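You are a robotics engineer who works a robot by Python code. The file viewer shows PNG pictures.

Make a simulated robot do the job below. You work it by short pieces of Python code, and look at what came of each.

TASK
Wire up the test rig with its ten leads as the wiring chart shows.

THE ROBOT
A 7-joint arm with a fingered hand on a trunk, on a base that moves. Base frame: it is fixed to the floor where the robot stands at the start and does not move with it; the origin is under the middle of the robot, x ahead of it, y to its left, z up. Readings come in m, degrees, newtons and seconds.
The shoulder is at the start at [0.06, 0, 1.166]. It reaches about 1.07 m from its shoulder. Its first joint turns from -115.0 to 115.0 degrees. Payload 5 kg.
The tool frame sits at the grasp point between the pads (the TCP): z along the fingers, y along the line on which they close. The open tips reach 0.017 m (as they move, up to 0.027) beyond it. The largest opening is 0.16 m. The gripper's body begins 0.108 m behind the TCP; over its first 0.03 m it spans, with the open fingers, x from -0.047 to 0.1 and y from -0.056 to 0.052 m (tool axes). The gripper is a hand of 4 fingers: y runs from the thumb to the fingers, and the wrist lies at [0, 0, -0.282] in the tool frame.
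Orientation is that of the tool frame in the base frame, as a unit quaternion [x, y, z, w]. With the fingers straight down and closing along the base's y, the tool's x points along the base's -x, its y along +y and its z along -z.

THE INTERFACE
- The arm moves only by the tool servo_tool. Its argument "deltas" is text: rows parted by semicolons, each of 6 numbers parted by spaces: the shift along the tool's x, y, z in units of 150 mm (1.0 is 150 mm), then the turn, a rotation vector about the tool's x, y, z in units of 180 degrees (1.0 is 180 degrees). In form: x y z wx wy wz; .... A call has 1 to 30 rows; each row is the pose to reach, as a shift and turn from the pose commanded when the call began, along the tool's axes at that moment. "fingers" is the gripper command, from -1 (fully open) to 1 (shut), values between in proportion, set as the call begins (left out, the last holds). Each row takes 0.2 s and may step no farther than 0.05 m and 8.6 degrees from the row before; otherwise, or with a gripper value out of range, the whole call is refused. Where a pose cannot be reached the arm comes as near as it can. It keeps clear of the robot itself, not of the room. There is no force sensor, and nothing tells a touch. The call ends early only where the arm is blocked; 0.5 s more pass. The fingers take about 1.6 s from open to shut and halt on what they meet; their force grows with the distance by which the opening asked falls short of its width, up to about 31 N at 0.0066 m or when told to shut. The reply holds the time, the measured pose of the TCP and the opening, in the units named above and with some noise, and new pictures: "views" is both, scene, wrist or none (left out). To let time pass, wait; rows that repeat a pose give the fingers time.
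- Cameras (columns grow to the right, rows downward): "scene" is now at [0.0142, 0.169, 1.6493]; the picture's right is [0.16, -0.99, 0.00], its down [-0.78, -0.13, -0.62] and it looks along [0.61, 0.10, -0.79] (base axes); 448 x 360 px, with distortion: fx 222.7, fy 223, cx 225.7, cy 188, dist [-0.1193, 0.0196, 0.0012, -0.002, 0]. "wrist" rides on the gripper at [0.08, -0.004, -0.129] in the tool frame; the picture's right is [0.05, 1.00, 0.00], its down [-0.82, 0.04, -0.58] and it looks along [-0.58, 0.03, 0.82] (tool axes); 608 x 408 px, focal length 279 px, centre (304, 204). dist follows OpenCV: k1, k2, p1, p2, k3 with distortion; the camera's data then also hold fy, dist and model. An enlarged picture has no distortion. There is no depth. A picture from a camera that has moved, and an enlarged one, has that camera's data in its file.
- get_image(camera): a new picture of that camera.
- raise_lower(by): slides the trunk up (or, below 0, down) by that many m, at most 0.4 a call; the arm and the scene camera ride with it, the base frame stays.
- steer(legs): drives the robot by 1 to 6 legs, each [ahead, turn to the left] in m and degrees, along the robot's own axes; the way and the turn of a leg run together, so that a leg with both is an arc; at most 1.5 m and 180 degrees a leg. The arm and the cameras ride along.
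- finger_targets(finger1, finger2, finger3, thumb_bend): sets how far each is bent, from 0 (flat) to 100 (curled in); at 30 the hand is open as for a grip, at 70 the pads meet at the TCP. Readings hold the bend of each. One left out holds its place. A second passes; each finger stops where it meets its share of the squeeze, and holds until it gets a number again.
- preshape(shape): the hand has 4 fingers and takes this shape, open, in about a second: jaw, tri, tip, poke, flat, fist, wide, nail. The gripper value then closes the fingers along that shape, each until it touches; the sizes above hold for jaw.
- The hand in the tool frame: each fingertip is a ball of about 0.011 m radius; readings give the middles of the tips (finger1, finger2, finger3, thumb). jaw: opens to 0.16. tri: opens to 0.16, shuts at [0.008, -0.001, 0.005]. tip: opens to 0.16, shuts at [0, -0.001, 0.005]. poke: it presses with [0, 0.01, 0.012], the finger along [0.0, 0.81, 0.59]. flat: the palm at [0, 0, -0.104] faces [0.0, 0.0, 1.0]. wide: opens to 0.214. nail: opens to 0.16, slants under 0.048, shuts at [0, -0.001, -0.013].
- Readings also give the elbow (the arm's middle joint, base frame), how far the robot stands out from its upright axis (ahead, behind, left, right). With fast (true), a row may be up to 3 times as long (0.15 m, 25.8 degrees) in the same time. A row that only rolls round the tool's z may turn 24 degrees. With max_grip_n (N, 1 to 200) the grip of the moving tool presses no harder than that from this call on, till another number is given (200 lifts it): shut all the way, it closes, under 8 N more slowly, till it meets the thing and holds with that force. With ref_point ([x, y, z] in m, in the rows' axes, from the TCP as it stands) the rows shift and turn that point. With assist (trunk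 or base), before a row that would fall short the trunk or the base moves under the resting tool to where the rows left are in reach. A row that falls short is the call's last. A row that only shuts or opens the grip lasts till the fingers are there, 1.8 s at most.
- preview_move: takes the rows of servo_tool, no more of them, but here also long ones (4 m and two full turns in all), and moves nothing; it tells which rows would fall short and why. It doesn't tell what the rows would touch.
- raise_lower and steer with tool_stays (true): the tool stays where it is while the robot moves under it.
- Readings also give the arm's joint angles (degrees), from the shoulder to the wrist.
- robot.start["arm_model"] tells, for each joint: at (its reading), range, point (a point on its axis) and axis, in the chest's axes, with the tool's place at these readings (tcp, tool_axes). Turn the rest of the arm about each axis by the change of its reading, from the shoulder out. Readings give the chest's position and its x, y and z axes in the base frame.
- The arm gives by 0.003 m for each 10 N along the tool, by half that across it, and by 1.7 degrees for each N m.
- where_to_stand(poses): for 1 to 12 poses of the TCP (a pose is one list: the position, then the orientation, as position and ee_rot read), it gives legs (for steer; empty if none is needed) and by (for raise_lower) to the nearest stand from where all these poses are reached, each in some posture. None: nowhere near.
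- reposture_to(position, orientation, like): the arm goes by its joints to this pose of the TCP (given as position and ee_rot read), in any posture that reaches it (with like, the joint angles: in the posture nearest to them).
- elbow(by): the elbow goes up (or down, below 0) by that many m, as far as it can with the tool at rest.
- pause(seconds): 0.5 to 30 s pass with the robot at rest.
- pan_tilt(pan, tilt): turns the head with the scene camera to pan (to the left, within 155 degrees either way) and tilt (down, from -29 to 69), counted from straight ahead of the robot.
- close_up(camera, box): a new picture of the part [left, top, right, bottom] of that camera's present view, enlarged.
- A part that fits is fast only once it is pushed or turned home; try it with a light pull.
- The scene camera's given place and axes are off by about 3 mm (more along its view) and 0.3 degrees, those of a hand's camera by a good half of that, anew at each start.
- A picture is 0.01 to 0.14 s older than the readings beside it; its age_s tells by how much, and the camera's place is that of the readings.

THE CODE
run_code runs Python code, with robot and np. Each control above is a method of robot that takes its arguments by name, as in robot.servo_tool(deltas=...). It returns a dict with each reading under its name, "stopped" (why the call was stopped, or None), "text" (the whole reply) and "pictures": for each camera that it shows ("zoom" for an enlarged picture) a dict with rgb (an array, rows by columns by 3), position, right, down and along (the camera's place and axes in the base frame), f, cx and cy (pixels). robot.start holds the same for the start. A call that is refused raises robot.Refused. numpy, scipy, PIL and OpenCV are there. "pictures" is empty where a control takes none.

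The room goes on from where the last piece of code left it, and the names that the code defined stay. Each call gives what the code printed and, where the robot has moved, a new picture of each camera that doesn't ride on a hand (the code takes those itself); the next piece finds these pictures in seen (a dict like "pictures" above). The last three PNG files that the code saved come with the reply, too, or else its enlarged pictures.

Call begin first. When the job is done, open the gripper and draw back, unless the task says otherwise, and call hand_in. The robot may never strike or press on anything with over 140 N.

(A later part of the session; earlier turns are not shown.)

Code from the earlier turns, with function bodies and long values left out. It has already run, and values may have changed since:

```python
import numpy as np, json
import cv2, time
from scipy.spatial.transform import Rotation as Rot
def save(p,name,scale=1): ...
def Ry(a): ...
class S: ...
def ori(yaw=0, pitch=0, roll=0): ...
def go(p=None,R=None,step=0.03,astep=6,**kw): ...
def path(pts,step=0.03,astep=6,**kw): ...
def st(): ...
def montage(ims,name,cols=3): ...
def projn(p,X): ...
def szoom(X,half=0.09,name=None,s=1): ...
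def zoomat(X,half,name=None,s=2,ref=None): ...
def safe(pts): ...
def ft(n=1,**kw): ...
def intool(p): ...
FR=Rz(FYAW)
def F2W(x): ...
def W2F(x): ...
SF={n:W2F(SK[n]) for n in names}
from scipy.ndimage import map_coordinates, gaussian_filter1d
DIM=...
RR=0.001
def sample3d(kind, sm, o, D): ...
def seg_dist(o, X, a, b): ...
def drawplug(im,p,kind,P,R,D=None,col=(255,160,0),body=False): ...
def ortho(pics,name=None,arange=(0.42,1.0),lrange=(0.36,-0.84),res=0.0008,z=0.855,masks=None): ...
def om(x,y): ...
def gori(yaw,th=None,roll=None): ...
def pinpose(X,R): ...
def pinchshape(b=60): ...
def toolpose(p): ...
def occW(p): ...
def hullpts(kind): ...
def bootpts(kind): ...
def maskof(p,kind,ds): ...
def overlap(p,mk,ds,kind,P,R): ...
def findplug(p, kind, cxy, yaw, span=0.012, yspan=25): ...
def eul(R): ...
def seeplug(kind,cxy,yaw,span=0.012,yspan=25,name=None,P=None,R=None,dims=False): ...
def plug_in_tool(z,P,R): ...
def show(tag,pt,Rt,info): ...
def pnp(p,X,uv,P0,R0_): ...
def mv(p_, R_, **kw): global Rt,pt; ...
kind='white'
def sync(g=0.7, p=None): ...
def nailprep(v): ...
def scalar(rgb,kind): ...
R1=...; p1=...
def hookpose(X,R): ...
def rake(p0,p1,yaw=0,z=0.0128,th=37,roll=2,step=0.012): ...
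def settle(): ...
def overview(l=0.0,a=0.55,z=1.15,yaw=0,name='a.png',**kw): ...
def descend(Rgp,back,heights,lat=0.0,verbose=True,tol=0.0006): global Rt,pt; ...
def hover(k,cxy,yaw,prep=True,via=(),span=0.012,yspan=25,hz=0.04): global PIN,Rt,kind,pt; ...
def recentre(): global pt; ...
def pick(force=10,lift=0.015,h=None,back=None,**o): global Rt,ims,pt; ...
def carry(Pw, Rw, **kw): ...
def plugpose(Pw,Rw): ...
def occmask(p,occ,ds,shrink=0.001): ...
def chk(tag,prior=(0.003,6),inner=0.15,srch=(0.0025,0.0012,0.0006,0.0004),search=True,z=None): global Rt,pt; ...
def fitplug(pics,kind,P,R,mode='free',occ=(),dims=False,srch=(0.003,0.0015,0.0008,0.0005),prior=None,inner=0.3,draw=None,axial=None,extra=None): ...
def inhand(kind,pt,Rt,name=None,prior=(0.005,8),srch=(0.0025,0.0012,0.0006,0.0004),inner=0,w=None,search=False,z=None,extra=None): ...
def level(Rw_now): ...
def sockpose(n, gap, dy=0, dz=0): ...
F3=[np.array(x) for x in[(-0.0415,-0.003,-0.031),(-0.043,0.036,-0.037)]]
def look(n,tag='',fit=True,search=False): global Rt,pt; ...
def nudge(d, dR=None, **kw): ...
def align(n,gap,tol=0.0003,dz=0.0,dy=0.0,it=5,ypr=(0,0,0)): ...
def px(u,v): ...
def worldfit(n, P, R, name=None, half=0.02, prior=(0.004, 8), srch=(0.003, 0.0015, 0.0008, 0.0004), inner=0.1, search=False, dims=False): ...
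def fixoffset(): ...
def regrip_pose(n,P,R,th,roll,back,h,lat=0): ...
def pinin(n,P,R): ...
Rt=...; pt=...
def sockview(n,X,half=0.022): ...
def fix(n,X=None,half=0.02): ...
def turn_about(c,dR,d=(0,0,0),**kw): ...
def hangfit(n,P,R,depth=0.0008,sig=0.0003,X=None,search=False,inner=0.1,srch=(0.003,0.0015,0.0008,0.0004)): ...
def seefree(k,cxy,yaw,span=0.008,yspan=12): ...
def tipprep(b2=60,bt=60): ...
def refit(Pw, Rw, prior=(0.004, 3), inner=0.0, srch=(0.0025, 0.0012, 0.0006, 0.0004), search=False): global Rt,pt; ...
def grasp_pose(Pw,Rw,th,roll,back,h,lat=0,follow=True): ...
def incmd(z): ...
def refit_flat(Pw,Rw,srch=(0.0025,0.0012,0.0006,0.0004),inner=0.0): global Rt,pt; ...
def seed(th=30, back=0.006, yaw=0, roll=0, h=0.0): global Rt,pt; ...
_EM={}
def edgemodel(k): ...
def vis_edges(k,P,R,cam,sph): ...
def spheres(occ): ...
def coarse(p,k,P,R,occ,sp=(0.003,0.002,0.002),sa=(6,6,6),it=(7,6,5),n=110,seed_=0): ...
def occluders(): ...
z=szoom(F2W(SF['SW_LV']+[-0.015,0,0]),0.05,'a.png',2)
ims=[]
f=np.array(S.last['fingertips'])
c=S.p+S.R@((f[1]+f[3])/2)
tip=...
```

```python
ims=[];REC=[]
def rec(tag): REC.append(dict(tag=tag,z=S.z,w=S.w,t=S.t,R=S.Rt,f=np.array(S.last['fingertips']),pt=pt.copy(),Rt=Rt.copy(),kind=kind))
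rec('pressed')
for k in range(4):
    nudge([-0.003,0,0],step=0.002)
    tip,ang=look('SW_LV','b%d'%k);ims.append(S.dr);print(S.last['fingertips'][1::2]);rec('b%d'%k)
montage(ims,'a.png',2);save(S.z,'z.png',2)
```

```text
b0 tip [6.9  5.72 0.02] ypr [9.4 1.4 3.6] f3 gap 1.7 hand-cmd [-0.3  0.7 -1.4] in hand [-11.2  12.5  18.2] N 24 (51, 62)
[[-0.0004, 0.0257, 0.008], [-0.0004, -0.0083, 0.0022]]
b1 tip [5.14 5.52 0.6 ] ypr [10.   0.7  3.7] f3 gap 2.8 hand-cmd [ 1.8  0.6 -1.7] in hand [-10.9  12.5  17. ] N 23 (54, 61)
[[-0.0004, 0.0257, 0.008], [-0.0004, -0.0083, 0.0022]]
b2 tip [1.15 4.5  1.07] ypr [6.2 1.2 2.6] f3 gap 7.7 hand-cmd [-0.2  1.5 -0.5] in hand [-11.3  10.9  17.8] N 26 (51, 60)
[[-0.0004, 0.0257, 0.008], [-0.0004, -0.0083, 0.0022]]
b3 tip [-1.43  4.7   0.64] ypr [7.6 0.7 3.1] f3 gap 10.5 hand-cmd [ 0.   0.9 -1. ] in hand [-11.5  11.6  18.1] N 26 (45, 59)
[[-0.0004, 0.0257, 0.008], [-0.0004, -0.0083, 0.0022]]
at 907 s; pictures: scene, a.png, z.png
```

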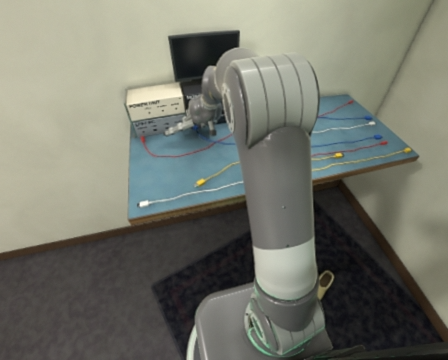

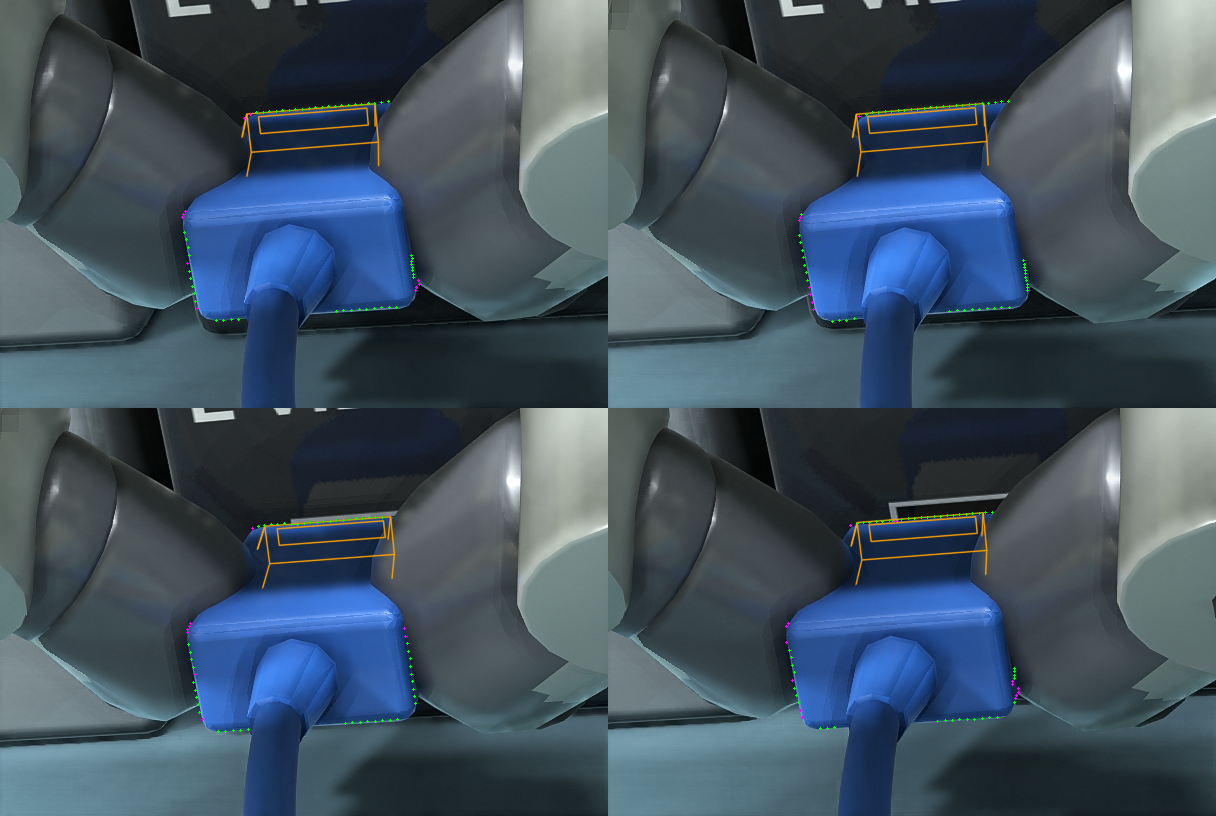

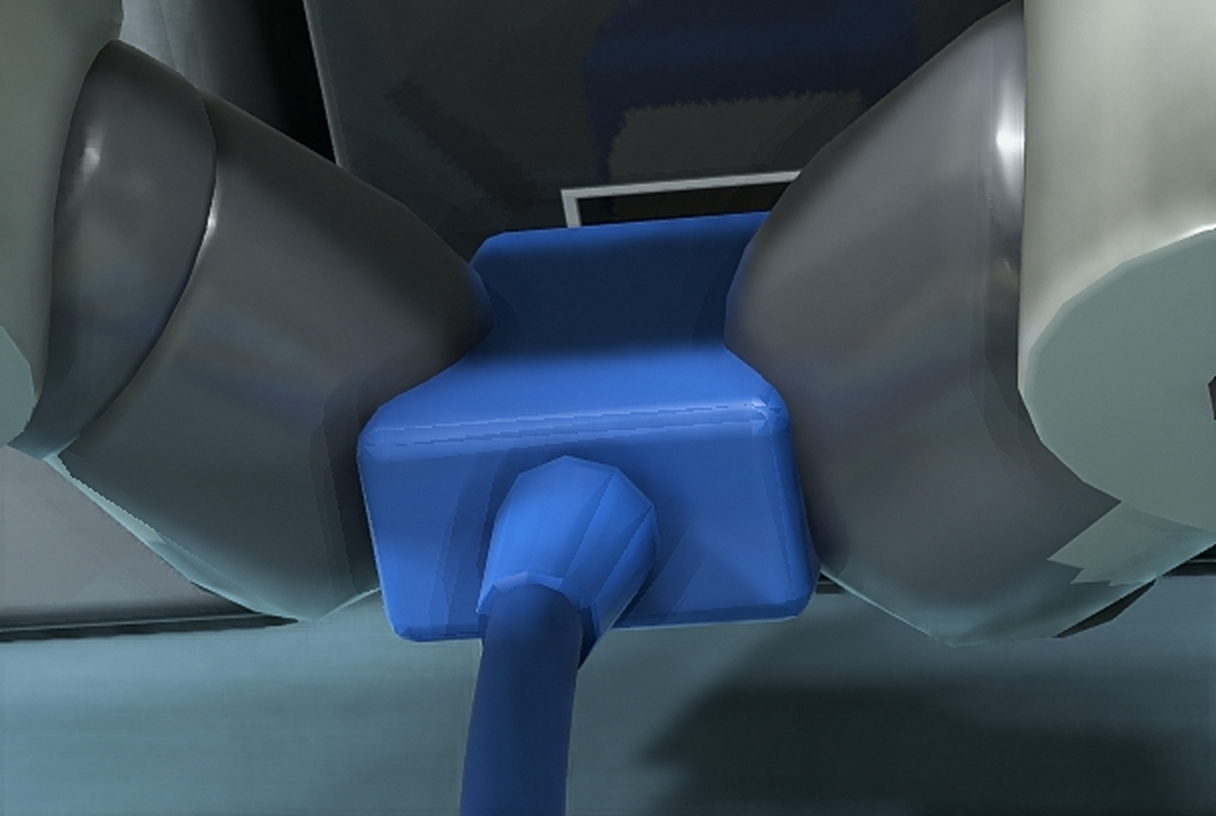

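```python
def corner_edges(k,P,R,cam):
    # silhouette points on the rounded corners of a box plug
    D=DIM[k];o=R.T@(cam-P);c=np.array([-D['L']/2,0,0]);hf=np.array([D['L'],D['W'],D['H']])/2-RR;X=[];N=[]
    for s in np.array([[a,b,d] for a in(-1,1) for b in(-1,1) for d in(-1,1)]):
        x0=c+s*hf;v=o-x0;v/=np.linalg.norm(v);e1=np.cross(v,[0,0,1.]);e1/=np.linalg.norm(e1);e2=np.cross(v,e1)
        a=np.radians(np.arange(0,360,20));n=np.outer(np.cos(a),e1)+np.outer(np.sin(a),e2);m=(n*s>0.12).all(1)
        X+=list(x0+RR*0.97*n[m]);N+=list(n[m])
    return np.array(X).reshape(-1,3),np.array(N).reshape(-1,3)
def unocc(k,x,P,R,cam,sph):
    D=DIM[k];o=R.T@(cam-P)
    C=np.r_[(sph[:,:3]-P)@R,[[-D['L']-0.003,0,0],[-D['L']-0.007,0,0],[-D['L']-0.012,0,0],[-D['L']-0.017,0,0]]];Rr=np.r_[sph[:,3],[0.0037,0.0033,0.003,0.003]]
    d=x-o;L2=(d*d).sum(1);t=np.clip(d@(C-o).T/L2[:,None],0,1)
    return (np.linalg.norm(o+t[...,None]*d[:,None]-C,axis=2)>Rr).all(1)
BIAS={'blue':0.0,'red':0.0,'white':0.0,'yel':0.0}
def fit2(pics,k,P,R,occs,srch=(0.0012,0.0006,0.0003),prior=(0.004,6),inner=0.1,draw=None,extra=None,dims=False,P0=None,R0_=None):
    P=np.array(P,float);R=np.array(R);P0=P.copy() if P0 is None else P0;R0_=R.copy() if R0_ is None else R0_;D=DIM[k];cc=np.array([-D['L']/2,0,0]);zd=np.zeros(3)
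    ch=[np.dstack([p['rgb'].astype(np.float32),scalar(p['rgb'],k)]) for p in pics]
    for sr in srch:
        M=[]
        for ip,p in enumerate(pics):
            sph=spheres(occs[ip]);X,N,sil=vis_edges(k,P,R,p['position'],sph)
            if k!='red':
                xc,nc=corner_edges(k,P,R,p['position'])
                if len(xc):
                    m=unocc(k,xc,P,R,p['position'],sph);X=np.r_[X,P+xc[m]@R.T];N=np.r_[N,nc[m]@R.T];sil=np.r_[sil,np.ones(m.sum(),bool)]
            if inner==0: X,N,sil=X[sil],N[sil],sil[sil]
            X=X+N*BIAS[k]*sil[:,None]
            xl=(X-P)@R;Xs=P+(cc+(xl-cc)*(1+zd)+[zd[0]*cc[0],0,0])@R.T
            uv=projn(p,Xs);n2=projn(p,Xs+N*1e-4)-uv;n2/=np.linalg.norm(n2,axis=1)[:,None];t2=n2[:,::-1]*[1,-1]
            mpp=((X-p['position'])@p['along'])/p['f'];kk=int(sr/mpp.mean())+3;h,w=p['rgb'].shape[:2]
            ss=np.arange(-kk,kk+0.1,0.5);tt=np.linspace(-1,1,5)*0.00025/mpp.mean()
            pts=uv[:,None,None]+ss[None,:,None,None]*n2[:,None,None]+tt[None,None,:,None]*t2[:,None,None]
            pr=np.stack([map_coordinates(ch[ip][...,c],[pts[...,1],pts[...,0]],order=1,mode='nearest').mean(2) for c in range(4)],-1)
            g=gaussian_filter1d(pr,1.8,axis=1,order=1,mode='nearest')*4.5;gs=-gaussian_filter1d(pr[...,3],3,axis=1,order=1,mode='nearest')*7.5
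            gi=np.linalg.norm(gaussian_filter1d(pr[...,:3],6,axis=1,order=1,mode='nearest'),axis=2)*15
            a=np.where(sil[:,None],np.linalg.norm(g[...,:3],axis=2),gi)
            scv=np.where(sil[:,None],np.sqrt(a*np.clip(gs+3,0.5,None)),a)*np.exp(-0.5*(ss/kk)**2)
            for j in range(len(X)):
                if min(uv[j])<kk or uv[j,0]>w-kk or uv[j,1]>h-kk: continue
                i=int(np.argmax(scv[j]))
                if scv[j,i]<8 or i<3 or i>len(ss)-4: continue
                i=i-2+int(np.argmax(a[j,i-2:i+3]));den=a[j,i-1]-2*a[j,i]+a[j,i+1]
                off=ss[i]+0.5*(np.clip(0.5*(a[j,i-1]-a[j,i+1])/den,-1,1) if den<0 else 0)
                M.append((ip,xl[j],uv[j]+off*n2[j],n2[j],mpp[j]*(1 if sil[j] else inner)))
        if len(M)<8: print('fit: too few edges',len(M));return P0,R0_,dict(n=0,inl=0,rms=9,sd=9)
        IP=np.array([m[0] for m in M]);XL=np.array([m[1] for m in M]);UV=np.array([m[2] for m in M]);N2=np.array([m[3] for m in M]);WG=np.array([m[4] for m in M])/0.00005
        def unpack(z):
            d=zd.copy()
            if dims: d=d+z[6:9]/[D['L'],D['W'],D['H']];d[2]=d[1] if k=='red' else d[2]
            return P+z[:3],R@Rot.from_rotvec(z[3:6]/0.02).as_matrix(),d
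        def f(z):
            Pn,Rn,d=unpack(z);r=np.zeros(len(M));Xn=XL*(1+d)
            for ip,p in enumerate(pics):
                m=IP==ip;r[m]=((projn(p,Pn+Xn[m]@Rn.T)-UV[m])*N2[m]).sum(1)*WG[m]
            e=Rot.from_matrix(R0_.T@Rn).as_rotvec(degrees=True)
            if k=='red': e[0]*=20
            return np.r_[r,2*(Pn-P0)/prior[0],2*e/np.array(prior[1]),z/0.02,(extra(Pn,Rn) if extra else [])]
        z=np.zeros(9 if dims else 6)
        for c in np.geomspace(sr/0.00005/2,max(1.3,sr/0.00005/10),9):
            r=f(z);J=np.stack([(f(z+1e-6*e)-r)/1e-6 for e in np.eye(len(z))],1)
            wv=np.ones(len(r));wv[:len(M)]=1/(1+(r[:len(M)]/c)**2);H_=J.T@(J*wv[:,None])
            z=z-np.linalg.solve(H_,J.T@(wv*r))
        res=f(z)[:len(M)];P,R,zd=unpack(z)
    inl=abs(res)<2.5;ray_=P-pics[0]['position'];ray_/=np.linalg.norm(ray_);Cv=np.linalg.inv(H_)
    info=dict(n=len(M),inl=int(inl.sum()),rms=round(float(np.sqrt(np.mean(res[inl]**2))*0.05),3),sd=round(float(2e3*np.sqrt(ray_@Cv[:3,:3]@ray_)),2))
    if dims: info['D']=(np.array([D['L'],D['W'],D['H']])*(1+zd)*1e3).round(2).tolist()
    if draw is not None:
        for ip,p in enumerate(pics):
            im=p['rgb'].copy();drawplug(im,p,k,P,R)
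            if k!='red':
                uv=projn(p,P+np.array([[-D['L']-0.0095,0.0026*np.cos(a),0.0026*np.sin(a)] for a in np.linspace(0,2*np.pi,17)])@R.T);cv2.polylines(im,[(uv*16).astype(np.int32)],True,(255,160,0),1,cv2.LINE_AA,4)
            for m,ok in zip(M,inl):
                if m[0]==ip: cv2.circle(im,tuple(int(round(x)) for x in m[2]),1,(0,255,0) if ok else (255,0,255),-1)
            draw.append(im)
    return P,R,info
ims=[]
for r in REC:
    # start from the seated pose for the first three
    zt=intool(r['z'])
    if r['tag'] in('pressed','b0','b1'): p0,R0q=r['R'].T@(F2W(SF['SW_LV'])-r['t']),r['R'].T@FR
    else: p0,R0q=p1,R1
    dr=[];p1,R1,info=fit2([zt],'blue',p0,R0q,[occluders()],draw=dr,inner=0);ims.append(dr[0])
    print(r['tag'],'tip',((W2F(r['t']+r['R']@(p1+R1@[0.009,0,0]))-SF['SW_LV'])*1e3).round(2),eul(FR.T@r['R']@R1).round(1),(p1*1e3).round(1),info)
montage(ims[:2]+ims[3:],'a.png',2)
```

```text
pressed tip [10.34  1.22 -1.26] [-0.2 -0.  -0.4] [-13.    9.1  20.1] {'n': 44, 'inl': 38, 'rms': 0.038, 'sd': 0.64}
b0 tip [6.15 0.11 0.1 ] [ 0.4  2.3 -0.2] [-10.6   8.5  16.7] {'n': 48, 'inl': 44, 'rms': 0.036, 'sd': 0.45}
b1 tip [ 8.73  0.91 -0.7 ] [ 0.3 -0.3 -0.4] [-13.1   8.9  19.5] {'n': 45, 'inl': 39, 'rms': 0.035, 'sd': 0.68}
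b2 tip [-0.07  0.53  1.45] [ 0.2  2.  -0.4] [-10.6   8.2  16.1] {'n': 51, 'inl': 48, 'rms': 0.052, 'sd': 0.39}
b3 tip [-2.44  0.04  0.63] [ 0.2  2.2 -0.1] [-10.8   8.2  16.7] {'n': 49, 'inl': 44, 'rms': 0.033, 'sd': 0.44}
at 907 s; pictures: a.png
```

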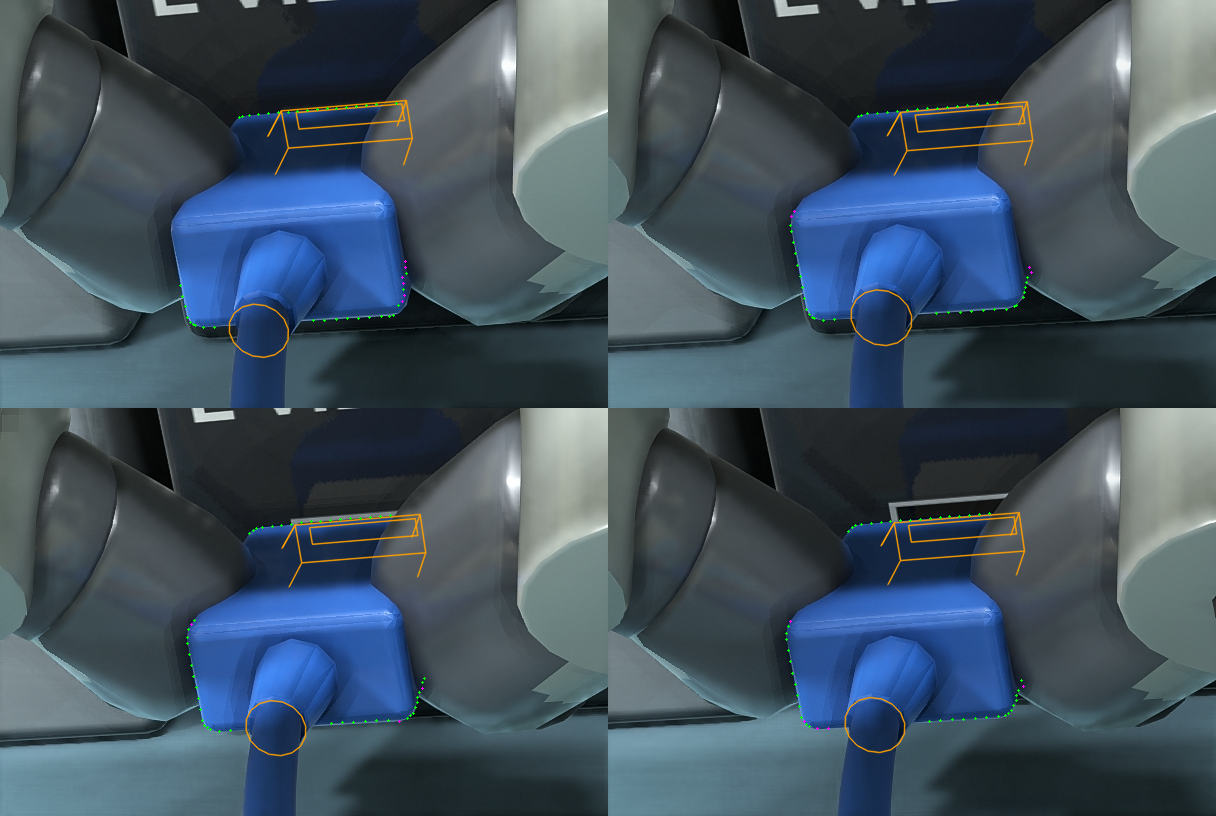

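```python
ims=[]
pt,Rt=np.array([-0.0118,0.0086,0.018]),REC[1]['R'].T@FR@Ry(0.8)
def lk(n,tag=''):
    # hand fix only; the plug's pose in the hand is taken as known
    fix(n,S.p+S.R@(pt-Rt@[DIM[kind]['L']/2,0,0]))
    tip=W2F(S.t+S.Rt@(pt+Rt@[DIM[kind]['T'],0,0]))-SF[n];cl=-max(W2F(S.t+S.Rt@x)[0] for x in F3)
    print(tag,'tip',(tip*1e3).round(2),'ypr',eul(FR.T@S.Rt@Rt).round(1),'f3 %.1f'%(cl*1e3),'hand-cmd',(FR.T@(S.t+S.Rt@pt-S.p-S.R@pt)*1e3).round(1),S.last['fingertips'][1::2]);ims.append(S.z['rgb']);return tip
for r in REC: print(r['tag'],((W2F(r['t']+r['R']@(pt+Rt@[0.009,0,0]))-SF['SW_LV'])*1e3).round(2))
tip=lk('SW_LV','now')
for k in range(6):
    nudge([0.002,0,0],step=0.002);tip=lk('SW_LV','p%d'%k)
montage(ims[1:],'a.png',3)
```

```text
pressed [ 8.22  0.33 -0.4 ]
b0 [ 7.79  0.41 -0.06]
b1 [ 6.89  0.32 -0.37]
b2 [1.92 1.26 0.87]
b3 [-0.91  0.57  0.36]
now tip [-0.92  0.59  0.33] ypr [-0.1  0.8 -0. ] f3 10.5 hand-cmd [ 0.   0.9 -1. ] [[-0.0004, 0.0257, 0.008], [-0.0004, -0.0083, 0.0022]]
p0 tip [0.41 1.35 0.14] ypr [-0.1  0.8 -0. ] f3 9.1 hand-cmd [-0.7  1.6 -1.2] [[-0.0004, 0.0257, 0.008], [-0.0004, -0.0083, 0.0022]]
p1 tip [2.15 1.17 0.66] ypr [-0.1  0.8 -0. ] f3 7.4 hand-cmd [-0.9  1.5 -0.7] [[-0.0004, 0.0257, 0.008], [-0.0004, -0.0083, 0.0022]]
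p2 tip [4.13 0.76 0.6 ] ypr [-0.   0.8 -0. ] f3 5.4 hand-cmd [-0.9  1.  -0.7] [[-0.0004, 0.0257, 0.008], [-0.0004, -0.0083, 0.0022]]
p3 tip [5.7  0.39 0.84] ypr [ 0.   0.8 -0. ] f3 3.8 hand-cmd [-1.4  0.7 -0.5] [[-0.0004, 0.0257, 0.008], [-0.0004, -0.0083, 0.0022]]
p4 tip [6.88 0.66 0.41] ypr [0.1 0.9 0. ] f3 2.5 hand-cmd [-2.2  0.9 -0.9] [[-0.0004, 0.0257, 0.008], [-0.0004, -0.0083, 0.0022]]
p5 tip [10.16  0.82  1.24] ypr [0.  0.8 0. ] f3 -0.7 hand-cmd [-0.9  1.1 -0.1] [[0.0002, 0.0248, 0.008], [-0.0002, -0.0067, 0.0019]]
at 913 s; pictures: scene, a.png
```

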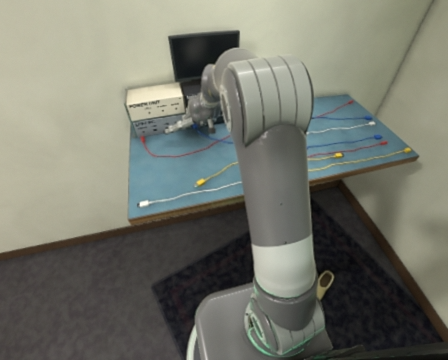

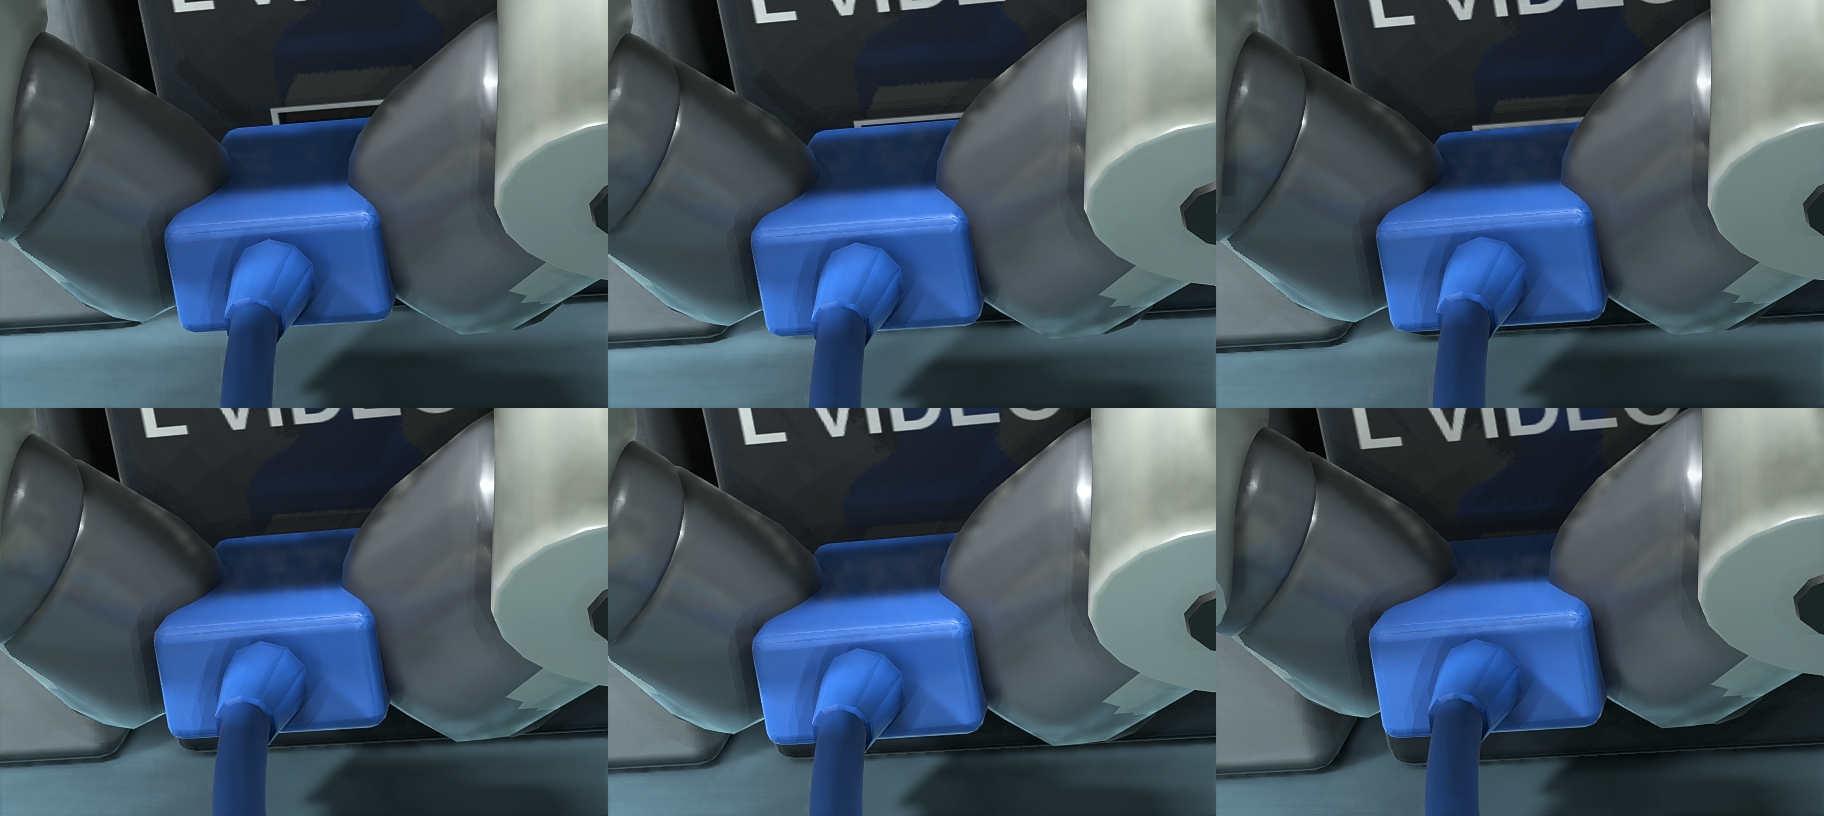

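```python
rec('seated')
nudge([-0.0007,0,0],step=0.002)
for k in range(2): ft(1,finger2=60,thumb_bend=60)
print(S.last['fingertips'][1::2])
go(S.p+[-0.025,0,0.012],step=0.008)
Xc=F2W(SF['SW_LV']+[-0.015,0,0]);views=[sockview('SW_LV',Xc)]
pts=[(np.array([0.77,0.04,0.93]),ori(10,30,5)),(np.array([0.775,-0.01,0.925]),ori(45,35,0))]
if safe(pts):
    path(pts);views.append(sockview('SW_LV',Xc));save(S.w,'w.png')
dr=[];Pw,Rw,info=fit2(views,'blue',F2W(SF['SW_LV']),FR,[()]*len(views),srch=(0.002,0.0012,0.0006,0.0003),dims=True,draw=dr,inner=0)
print(((W2F(Pw)-SF['SW_LV'])*1e3).round(2),eul(FR.T@Rw).round(2),info);montage(dr,'a.png',2);save(views[-1],'z.png',2)
```

```text
[[0.0007, 0.0301, 0.0057], [-0.0009, -0.0317, 0.0043]]
locate n 34 rms 0.84 [-0.17 -0.18  0.86] [ 0.18 -0.04 -0.01]
locate n 42 rms 1.02 [ 0.05 -0.   -1.34] [ 0.    0.13 -0.03]
[-4.89 -0.28  0.89] [ 2.16  4.2  -0.29] {'n': 205, 'inl': 190, 'rms': 0.045, 'sd': 0.07, 'D': [26.4, 19.74, 10.91]}
at 921 s; pictures: scene, w.png, a.png, z.png
```

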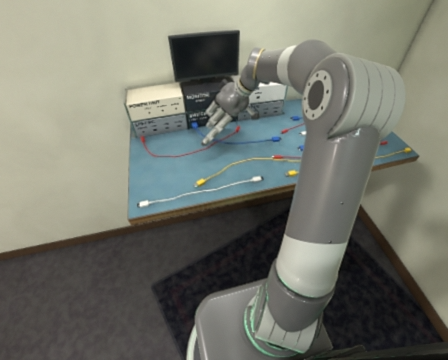

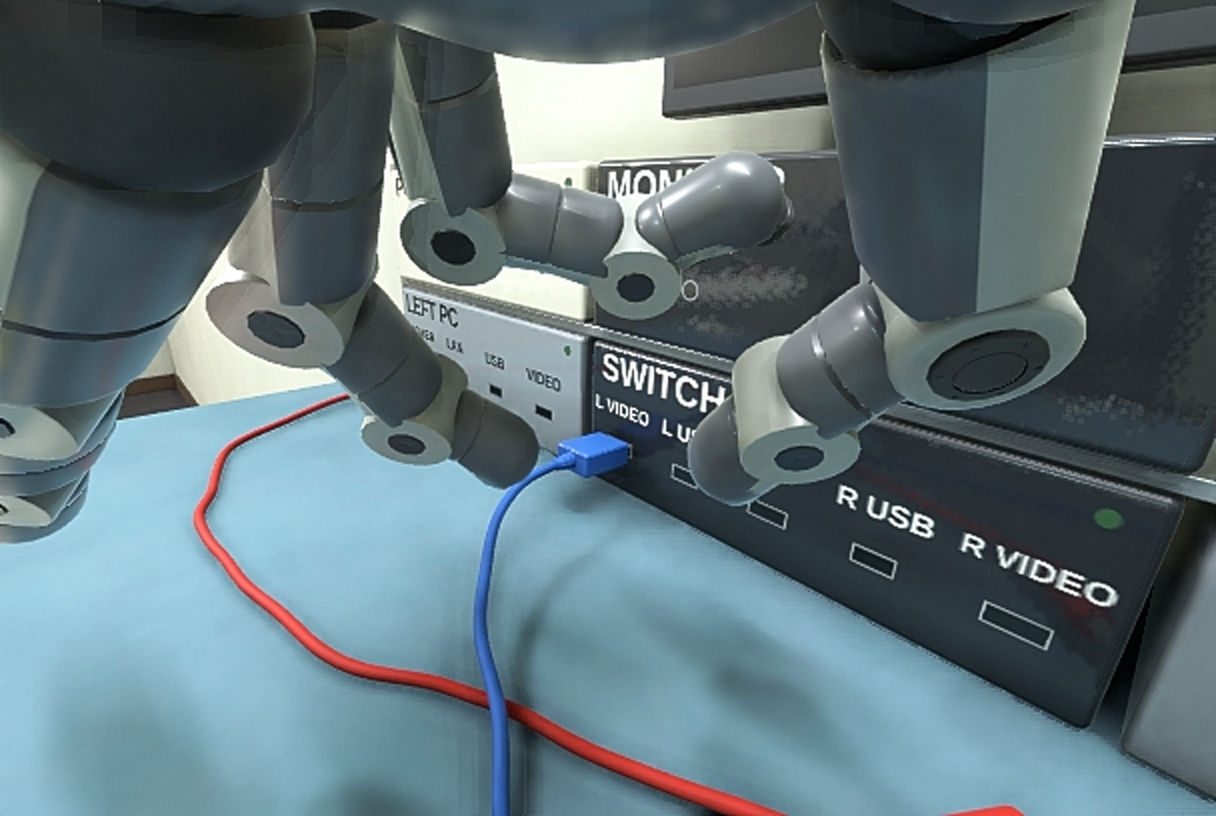

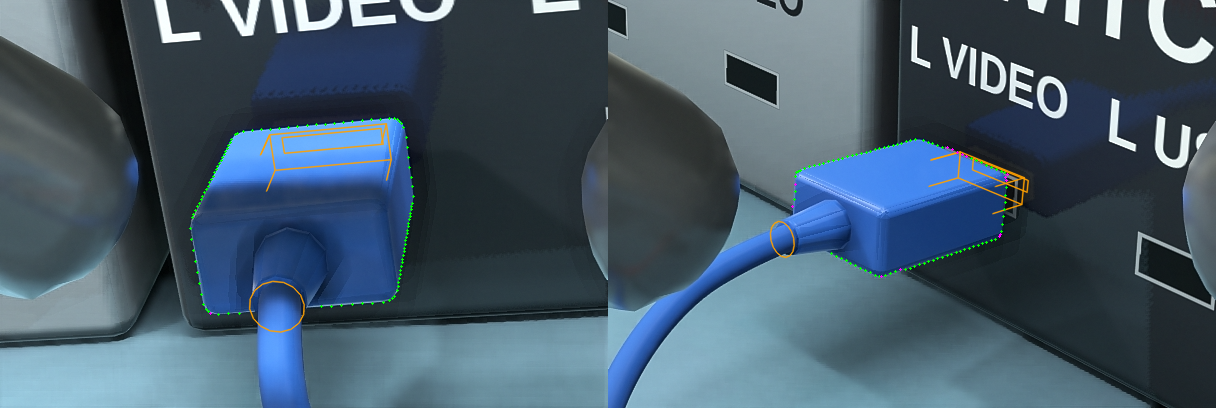

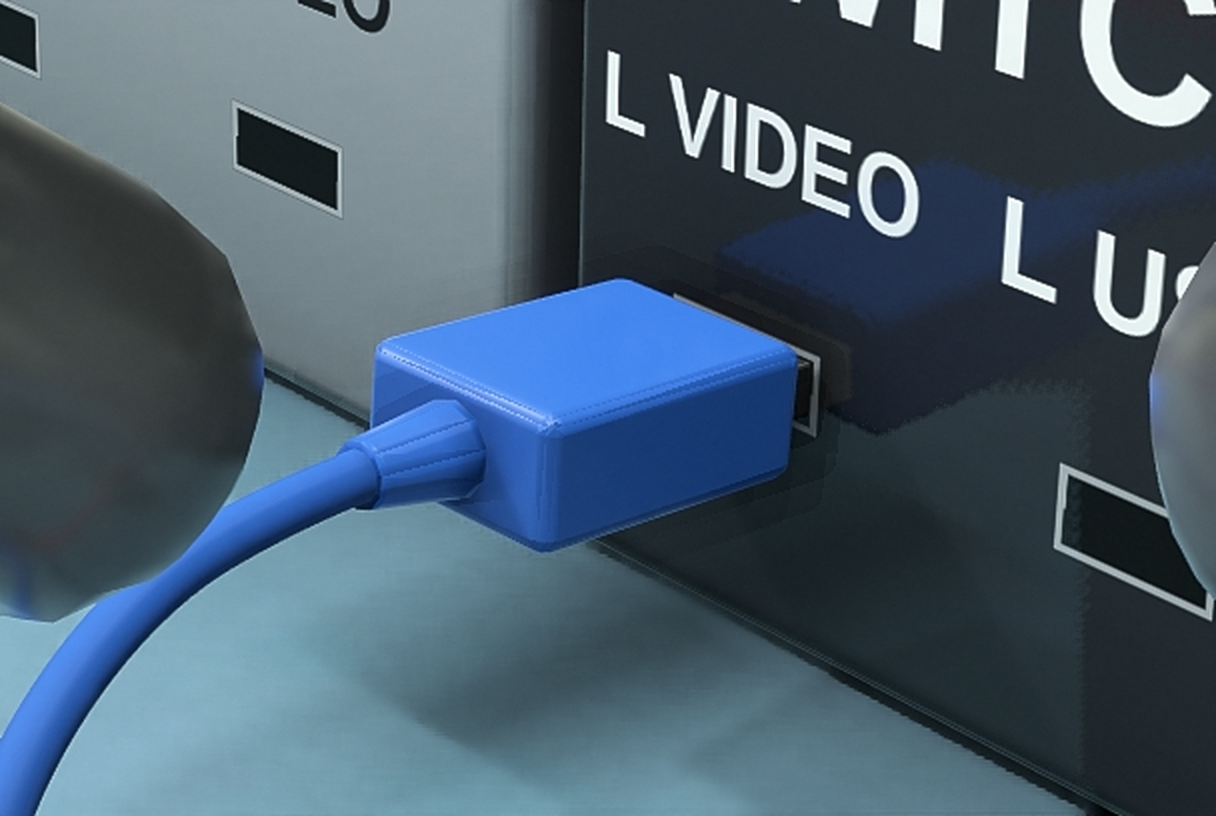

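```python
Pseat,Rseat=Pw.copy(),Rw.copy();V_blue=views
DIM['blue'].update(L=0.0264,W=0.01974,H=0.0109);_EM.pop('blue',None)
def occluders(f=None):
    f=np.array(S.last['fingertips'] if f is None else f)
    if f[1][2]>0 and f[3][2]>-0.002:   # tip pinch
        f=f+[0,0.0012,0]
        return [(f[1],f[1]+[0,0.016,-0.016],0.0100),(f[3],f[3]+[0,-0.012,-0.016],0.012)]
    return [(f[1],f[1]+[0,0.026,-0.008],0.0108),(f[3],f[3]+[0,-0.021,-0.007],0.0136),(f[1]+[0,-0.003,0.010],f[1]+[0,0,0.010],0.005),(f[3]+[0,0.005,0.012],f[3]+[0,0,0.012],0.005)]
ims=[]
for v in V_blue:
    p1,R1,info=fit2([v],'blue',Pseat,Rseat,[()],inner=0);print('single',((W2F(p1)-SF['SW_LV'])*1e3).round(2),eul(FR.T@R1).round(1),info)
for r in REC:
    zt=intool(r['z']);p0,R0q=np.array([-0.0100,0.0083,0.0160]),REC[1]['R'].T@FR@Ry(3)
    if r['tag']=='seated': p0,R0q=r['R'].T@(Pseat-r['t']),r['R'].T@Rseat;p0,R0q=coarse(zt,'blue',p0,R0q,occluders(r['f']),sp=0.002,sa=3)
    dr=[];p1,R1,info=fit2([zt],'blue',p0,R0q,[occluders(r['f'])],draw=dr,inner=0.1);ims.append(dr[0])
    print(r['tag'],'tip',((W2F(r['t']+r['R']@(p1+R1@[0.009,0,0]))-SF['SW_LV'])*1e3).round(2),eul(FR.T@r['R']@R1).round(1),(p1*1e3).round(1),info)
montage(ims[:2]+ims[4:],'a.png',2)
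```

```text
single [-4.68 -0.27  0.85] [ 2.1  4.  -0.1] {'n': 103, 'inl': 103, 'rms': 0.044, 'sd': 0.23}
single [-5.33 -0.64  1.1 ] [ 2.5  4.4 -0.5] {'n': 98, 'inl': 83, 'rms': 0.037, 'sd': 0.41}
pressed tip [ 4.96 -0.02  0.09] [ 0.8  2.7 -0.2] [-9.5  8.6 15.5] {'n': 72, 'inl': 70, 'rms': 0.044, 'sd': 0.41}
b0 tip [5.05 0.03 0.05] [ 0.5  3.2 -0.3] [-9.8  8.5 16. ] {'n': 71, 'inl': 68, 'rms': 0.041, 'sd': 0.43}
b1 tip [4.93 0.06 0.1 ] [ 0.8  1.8 -0.3] [-10.5   8.5  16.3] {'n': 69, 'inl': 68, 'rms': 0.045, 'sd': 0.51}
b2 tip [-0.18  0.67  1.12] [ 0.2  2.4 -0.8] [-10.3   8.3  16.3] {'n': 71, 'inl': 60, 'rms': 0.043, 'sd': 0.49}
b3 tip [-2.91  0.12  0.43] [ 0.3  2.7 -0.5] [-10.4   8.3  16.5] {'n': 71, 'inl': 62, 'rms': 0.035, 'sd': 0.48}
seated tip [4.74 0.07 0.02] [ 0.2  6.5 -0.3] [-7.1  8.3 15.2] {'n': 61, 'inl': 59, 'rms': 0.048, 'sd': 0.4}
at 921 s; pictures: a.png
```

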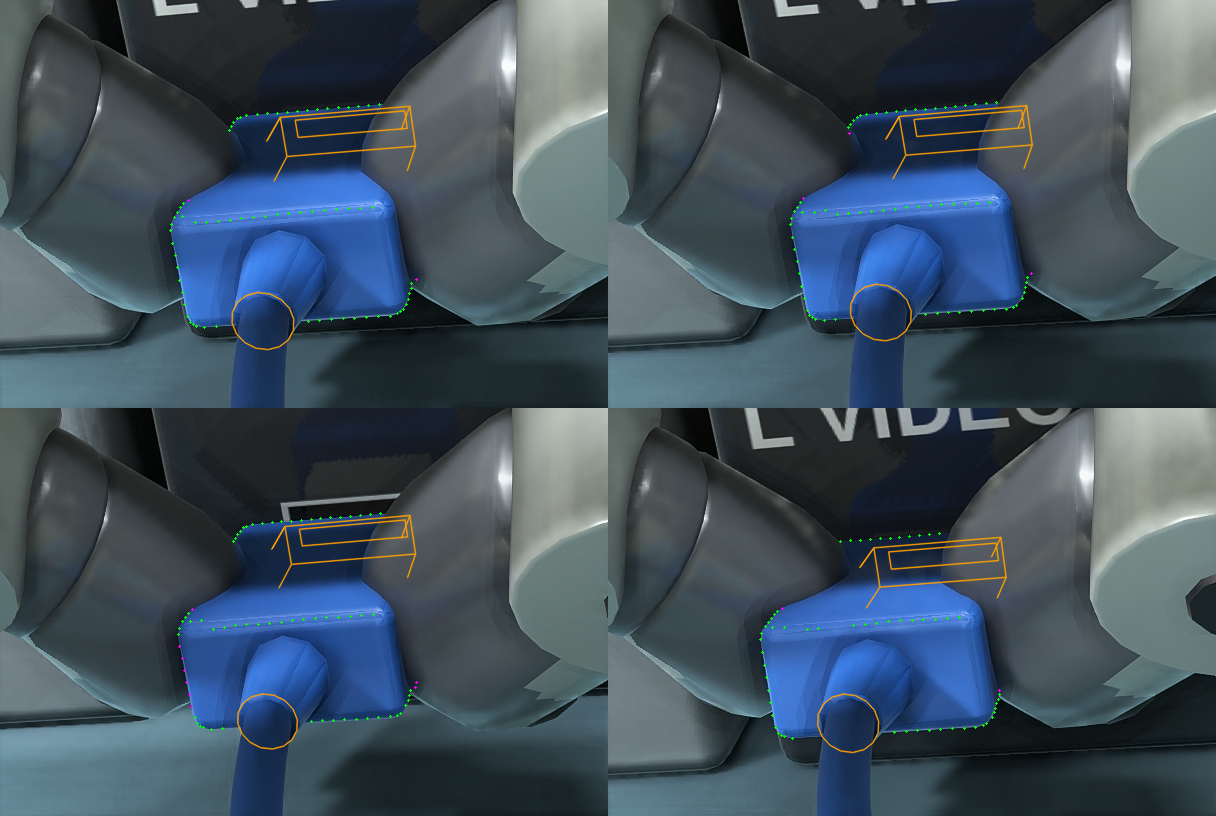

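```python
def wfit(n,P,R,tag='',search=False,inner=0.1,srch=(0.0012,0.0006,0.0003),prior=(0.003,5),sp=0.002,sa=4,extra=None):
    # pose of a plug at socket n (face frame, relative to the socket), held or not
    Pw,Rw=F2W(SF[n]+P),FR@R
    N=fix(n,Pw-Rw@[DIM[kind]['L']/2,0,0]);z=S.z;dr=[]
    if search: Pw,Rw=coarse(z,kind,Pw,Rw,occW(z),sp=sp,sa=sa)
    Pw,Rw,info=fit2([z],kind,Pw,Rw,[occW(z)],srch=srch,inner=inner,prior=prior,draw=dr,extra=extra)
    S.dr=dr[0] if dr else z['rgb'];ims.append(S.dr);S.info=info
    P,R=W2F(Pw)-SF[n],FR.T@Rw;S.lag=FR.T@(S.t-S.p)
    print(tag,'tip',((P+R@[DIM[kind]['T'],0,0])*1000).round(2),'ypr',eul(R).round(1),'PIN',pinin(n,P,R),'lag',(S.lag*1e3).round(1),'f3 %.1f'%(-max(W2F(S.t+S.Rt@x)[0] for x in F3)*1e3),'inl %d/%d sd %.1f N %d'%(info['inl'],info['n'],info['sd'],N))
    return P,R
ims=[]
Pq,Rq=W2F(Pseat)-SF['SW_LV'],FR.T@Rseat
ft(1,finger2=64,thumb_bend=64)
PIN=np.array([0,0.0,0.0055])
Pl=np.array([Pq[0],0,0.0008]);Rl=np.eye(3)
tg=lambda back,h: regrip_pose('SW_LV',Pl,Rl,27,5,back,h)
path([(np.array([0.77,0.05,0.93]),ori(5,28,5)),tg(-0.016,0.02)])
Pq,Rq=wfit('SW_LV',Pq,Rq);fixoffset()
go(*tg(-0.015,0.0),step=0.006)
Pq,Rq=wfit('SW_LV',Pq,Rq)
ft(2,finger2=68,thumb_bend=68.5);print(S.last['fingertips'][1::2])
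Pq,Rq=wfit('SW_LV',Pq,Rq)
montage(ims,'a.png',2)
```

```text
tip [2.87 0.09 0.79] ypr [2.3 5.1 0.3] PIN [-43.    1.5  14.1] lag [-0.4 -0.6 -1.4] f3 27.2 inl 108/116 sd 0.2 N 31
 tip [2.98 0.09 0.66] ypr [2.4 4.5 0. ] PIN [-39.4   3.4  -3.7] lag [ 0.6  1.5 -0. ] f3 25.3 inl 109/117 sd 0.2 N 25
[[-0.0001, 0.0153, 0.0059], [0.0002, -0.0171, 0.0042]]
 tip [3.1  0.07 0.64] ypr [0.2 4.2 0.2] PIN [-39.6   1.5  -3.5] lag [ 0.7  1.5 -0.1] f3 25.3 inl 89/102 sd 0.2 N 22
at 929 s; pictures: scene, a.png
```

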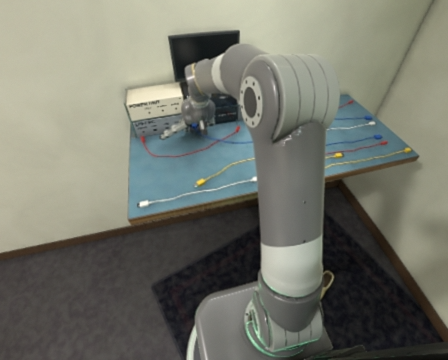

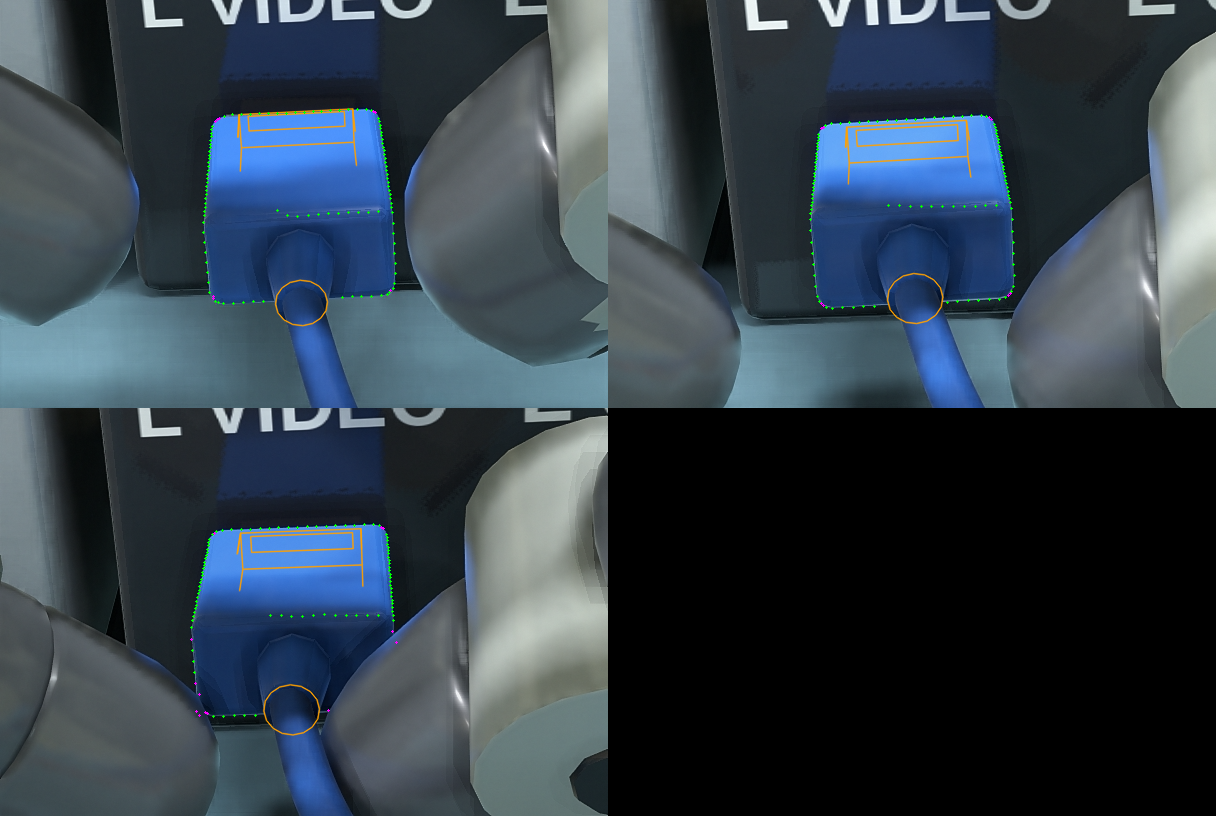

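```python
ims=[]
def shift(d,**kw): return go(S.p+FR@np.array(d,float),step=0.002,**kw)
def axial_extra(n,s=0.0003):
    # the tip lies on the socket's axis
    return lambda Pn,Rn: 2*(W2F(Pn+Rn@[DIM[kind]['T']-0.002,0,0])-SF[n])[1:]/s
ex=axial_extra('SW_LV',0.00015)
shift([0.002,-0.0015,0.0022]);Pq,Rq=wfit('SW_LV',Pq,Rq,extra=ex)
shift([0.003,0,-0.001]);Pq,Rq=wfit('SW_LV',Pq,Rq,extra=ex);print(S.last['fingertips'][1::2])
for k in range(4):
    shift([0.002,0,-0.001 if k<1 else 0]);Pq,Rq=wfit('SW_LV',Pq,Rq,extra=ex,search=True);print(S.last['fingertips'][1::2])
montage(ims,'a.png',3)
```

```text
tip [3.8  0.09 0.12] ypr [1.2 4.9 0.1] PIN [-39.3   0.6  -1.1] lag [-0.1  1.2  0.2] f3 24.0 inl 81/89 sd 0.2 N 21
 tip [3.76 0.1  0.07] ypr [ 1.4  4.8 -0.1] PIN [-36.8   1.2  -2.2] lag [-0.8  1.7 -0.3] f3 21.6 inl 81/90 sd 0.2 N 22
[[-0.0001, 0.0153, 0.0059], [0.0002, -0.0171, 0.0042]]
 tip [ 4.01  0.17 -0.11] ypr [2.  4.4 0.4] PIN [-34.1   1.3  -2.3] lag [ 0.1  1.5 -0.1] f3 18.8 inl 74/86 sd 0.2 N 20
[[-0.0001, 0.0153, 0.0059], [0.0002, -0.0171, 0.0042]]
 tip [ 4.    0.16 -0.1 ] ypr [2.1 4.5 0.3] PIN [-33.4   1.4  -2.1] lag [-1.2  1.5  0.1] f3 18.0 inl 76/83 sd 0.2 N 21
[[-0.0003, 0.0147, 0.0067], [0.0002, -0.0171, 0.0042]]
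 tip [ 4.28  0.23 -0.17] ypr [2.7 7.1 0.2] PIN [-32.1   0.9  -3.6] lag [-1.6  0.7  0.4] f3 16.5 inl 80/90 sd 0.2 N 20
[[0.0004, 0.0169, 0.0084], [0.0003, -0.0164, 0.003]]
 tip [ 5.54  0.15 -0.15] ypr [ 3.8  5.9 -0.1] PIN [-32.3   1.   -2.4] lag [-2.4 -0.1  0.7] f3 15.1 inl 74/79 sd 0.2 N 23
[[0.0005, 0.015, 0.0076], [0.0003, -0.0169, 0.0052]]
at 938 s; pictures: scene, a.png
```

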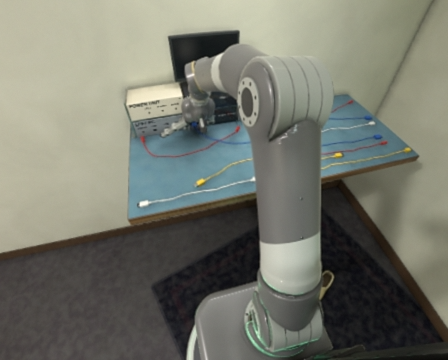

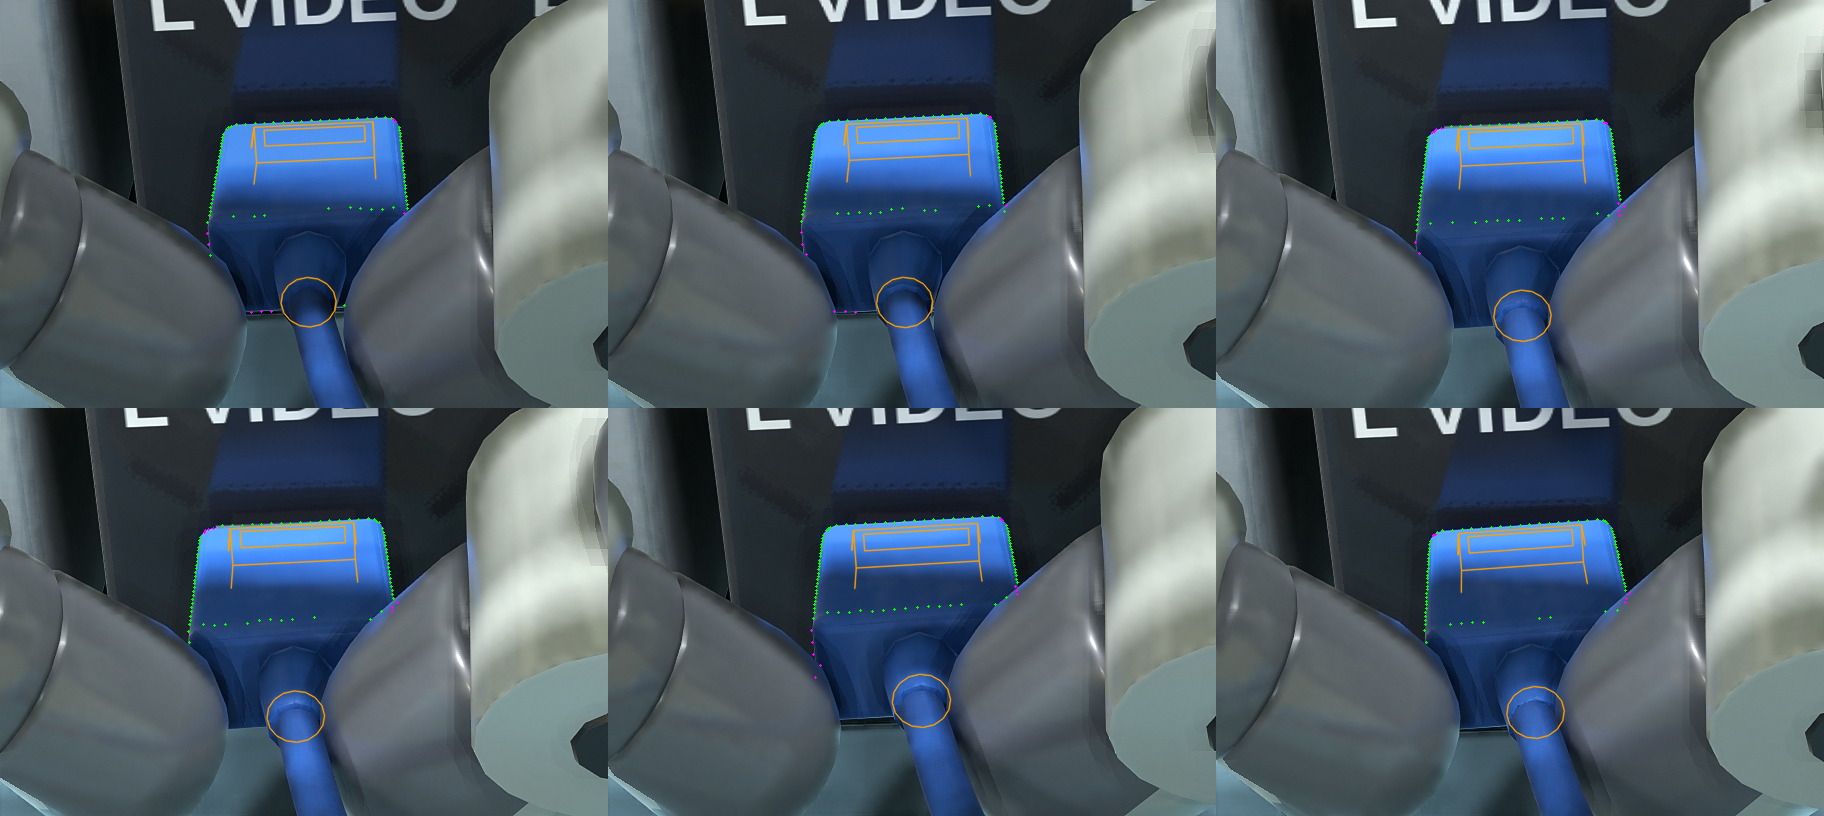

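```python
ims=[]
for d in ([0,0.001,-0.0015],[0,0.001,-0.0015],[0.002,0,0],[0.002,0,0]):
    shift(d);Pq,Rq=wfit('SW_LV',Pq,Rq,extra=ex,search=True,inner=0);print(S.last['fingertips'][1::2])
montage(ims,'a.png',2)
```

```text
tip [ 6.24  0.42 -0.05] ypr [2.1 3.6 0.3] PIN [-32.3   1.4  -2.7] lag [-1.8  0.8  0.4] f3 14.6 inl 66/71 sd 0.2 N 18
[[-0.0003, 0.0144, 0.0061], [0.0003, -0.0165, 0.004]]
 tip [6.49 0.36 0.04] ypr [ 0.8 -0.6  0. ] PIN [-32.9   1.6  -1.4] lag [-2.1  0.8  0.2] f3 14.7 inl 67/73 sd 0.2 N 19
[[-0.0005, 0.0146, 0.0062], [0.0003, -0.0169, 0.0058]]
 tip [7.75 0.38 0.45] ypr [ 1.7 -1.8  0.4] PIN [-32.3   1.9  -1.3] lag [-2.2  0.6 -0.1] f3 12.9 inl 71/77 sd 0.3 N 19
[[-0.0003, 0.0161, 0.0083], [0.0003, -0.0167, 0.0043]]
 tip [8.23 0.38 0.1 ] ypr [ 0.2 -0.4  0.9] PIN [-32.6   1.3  -1.6] lag [-4.   1.1  0.2] f3 12.6 inl 64/71 sd 0.2 N 19
[[0.0004, 0.013, 0.0058], [0.0001, -0.0169, 0.0048]]
at 943 s; pictures: scene, a.png
```

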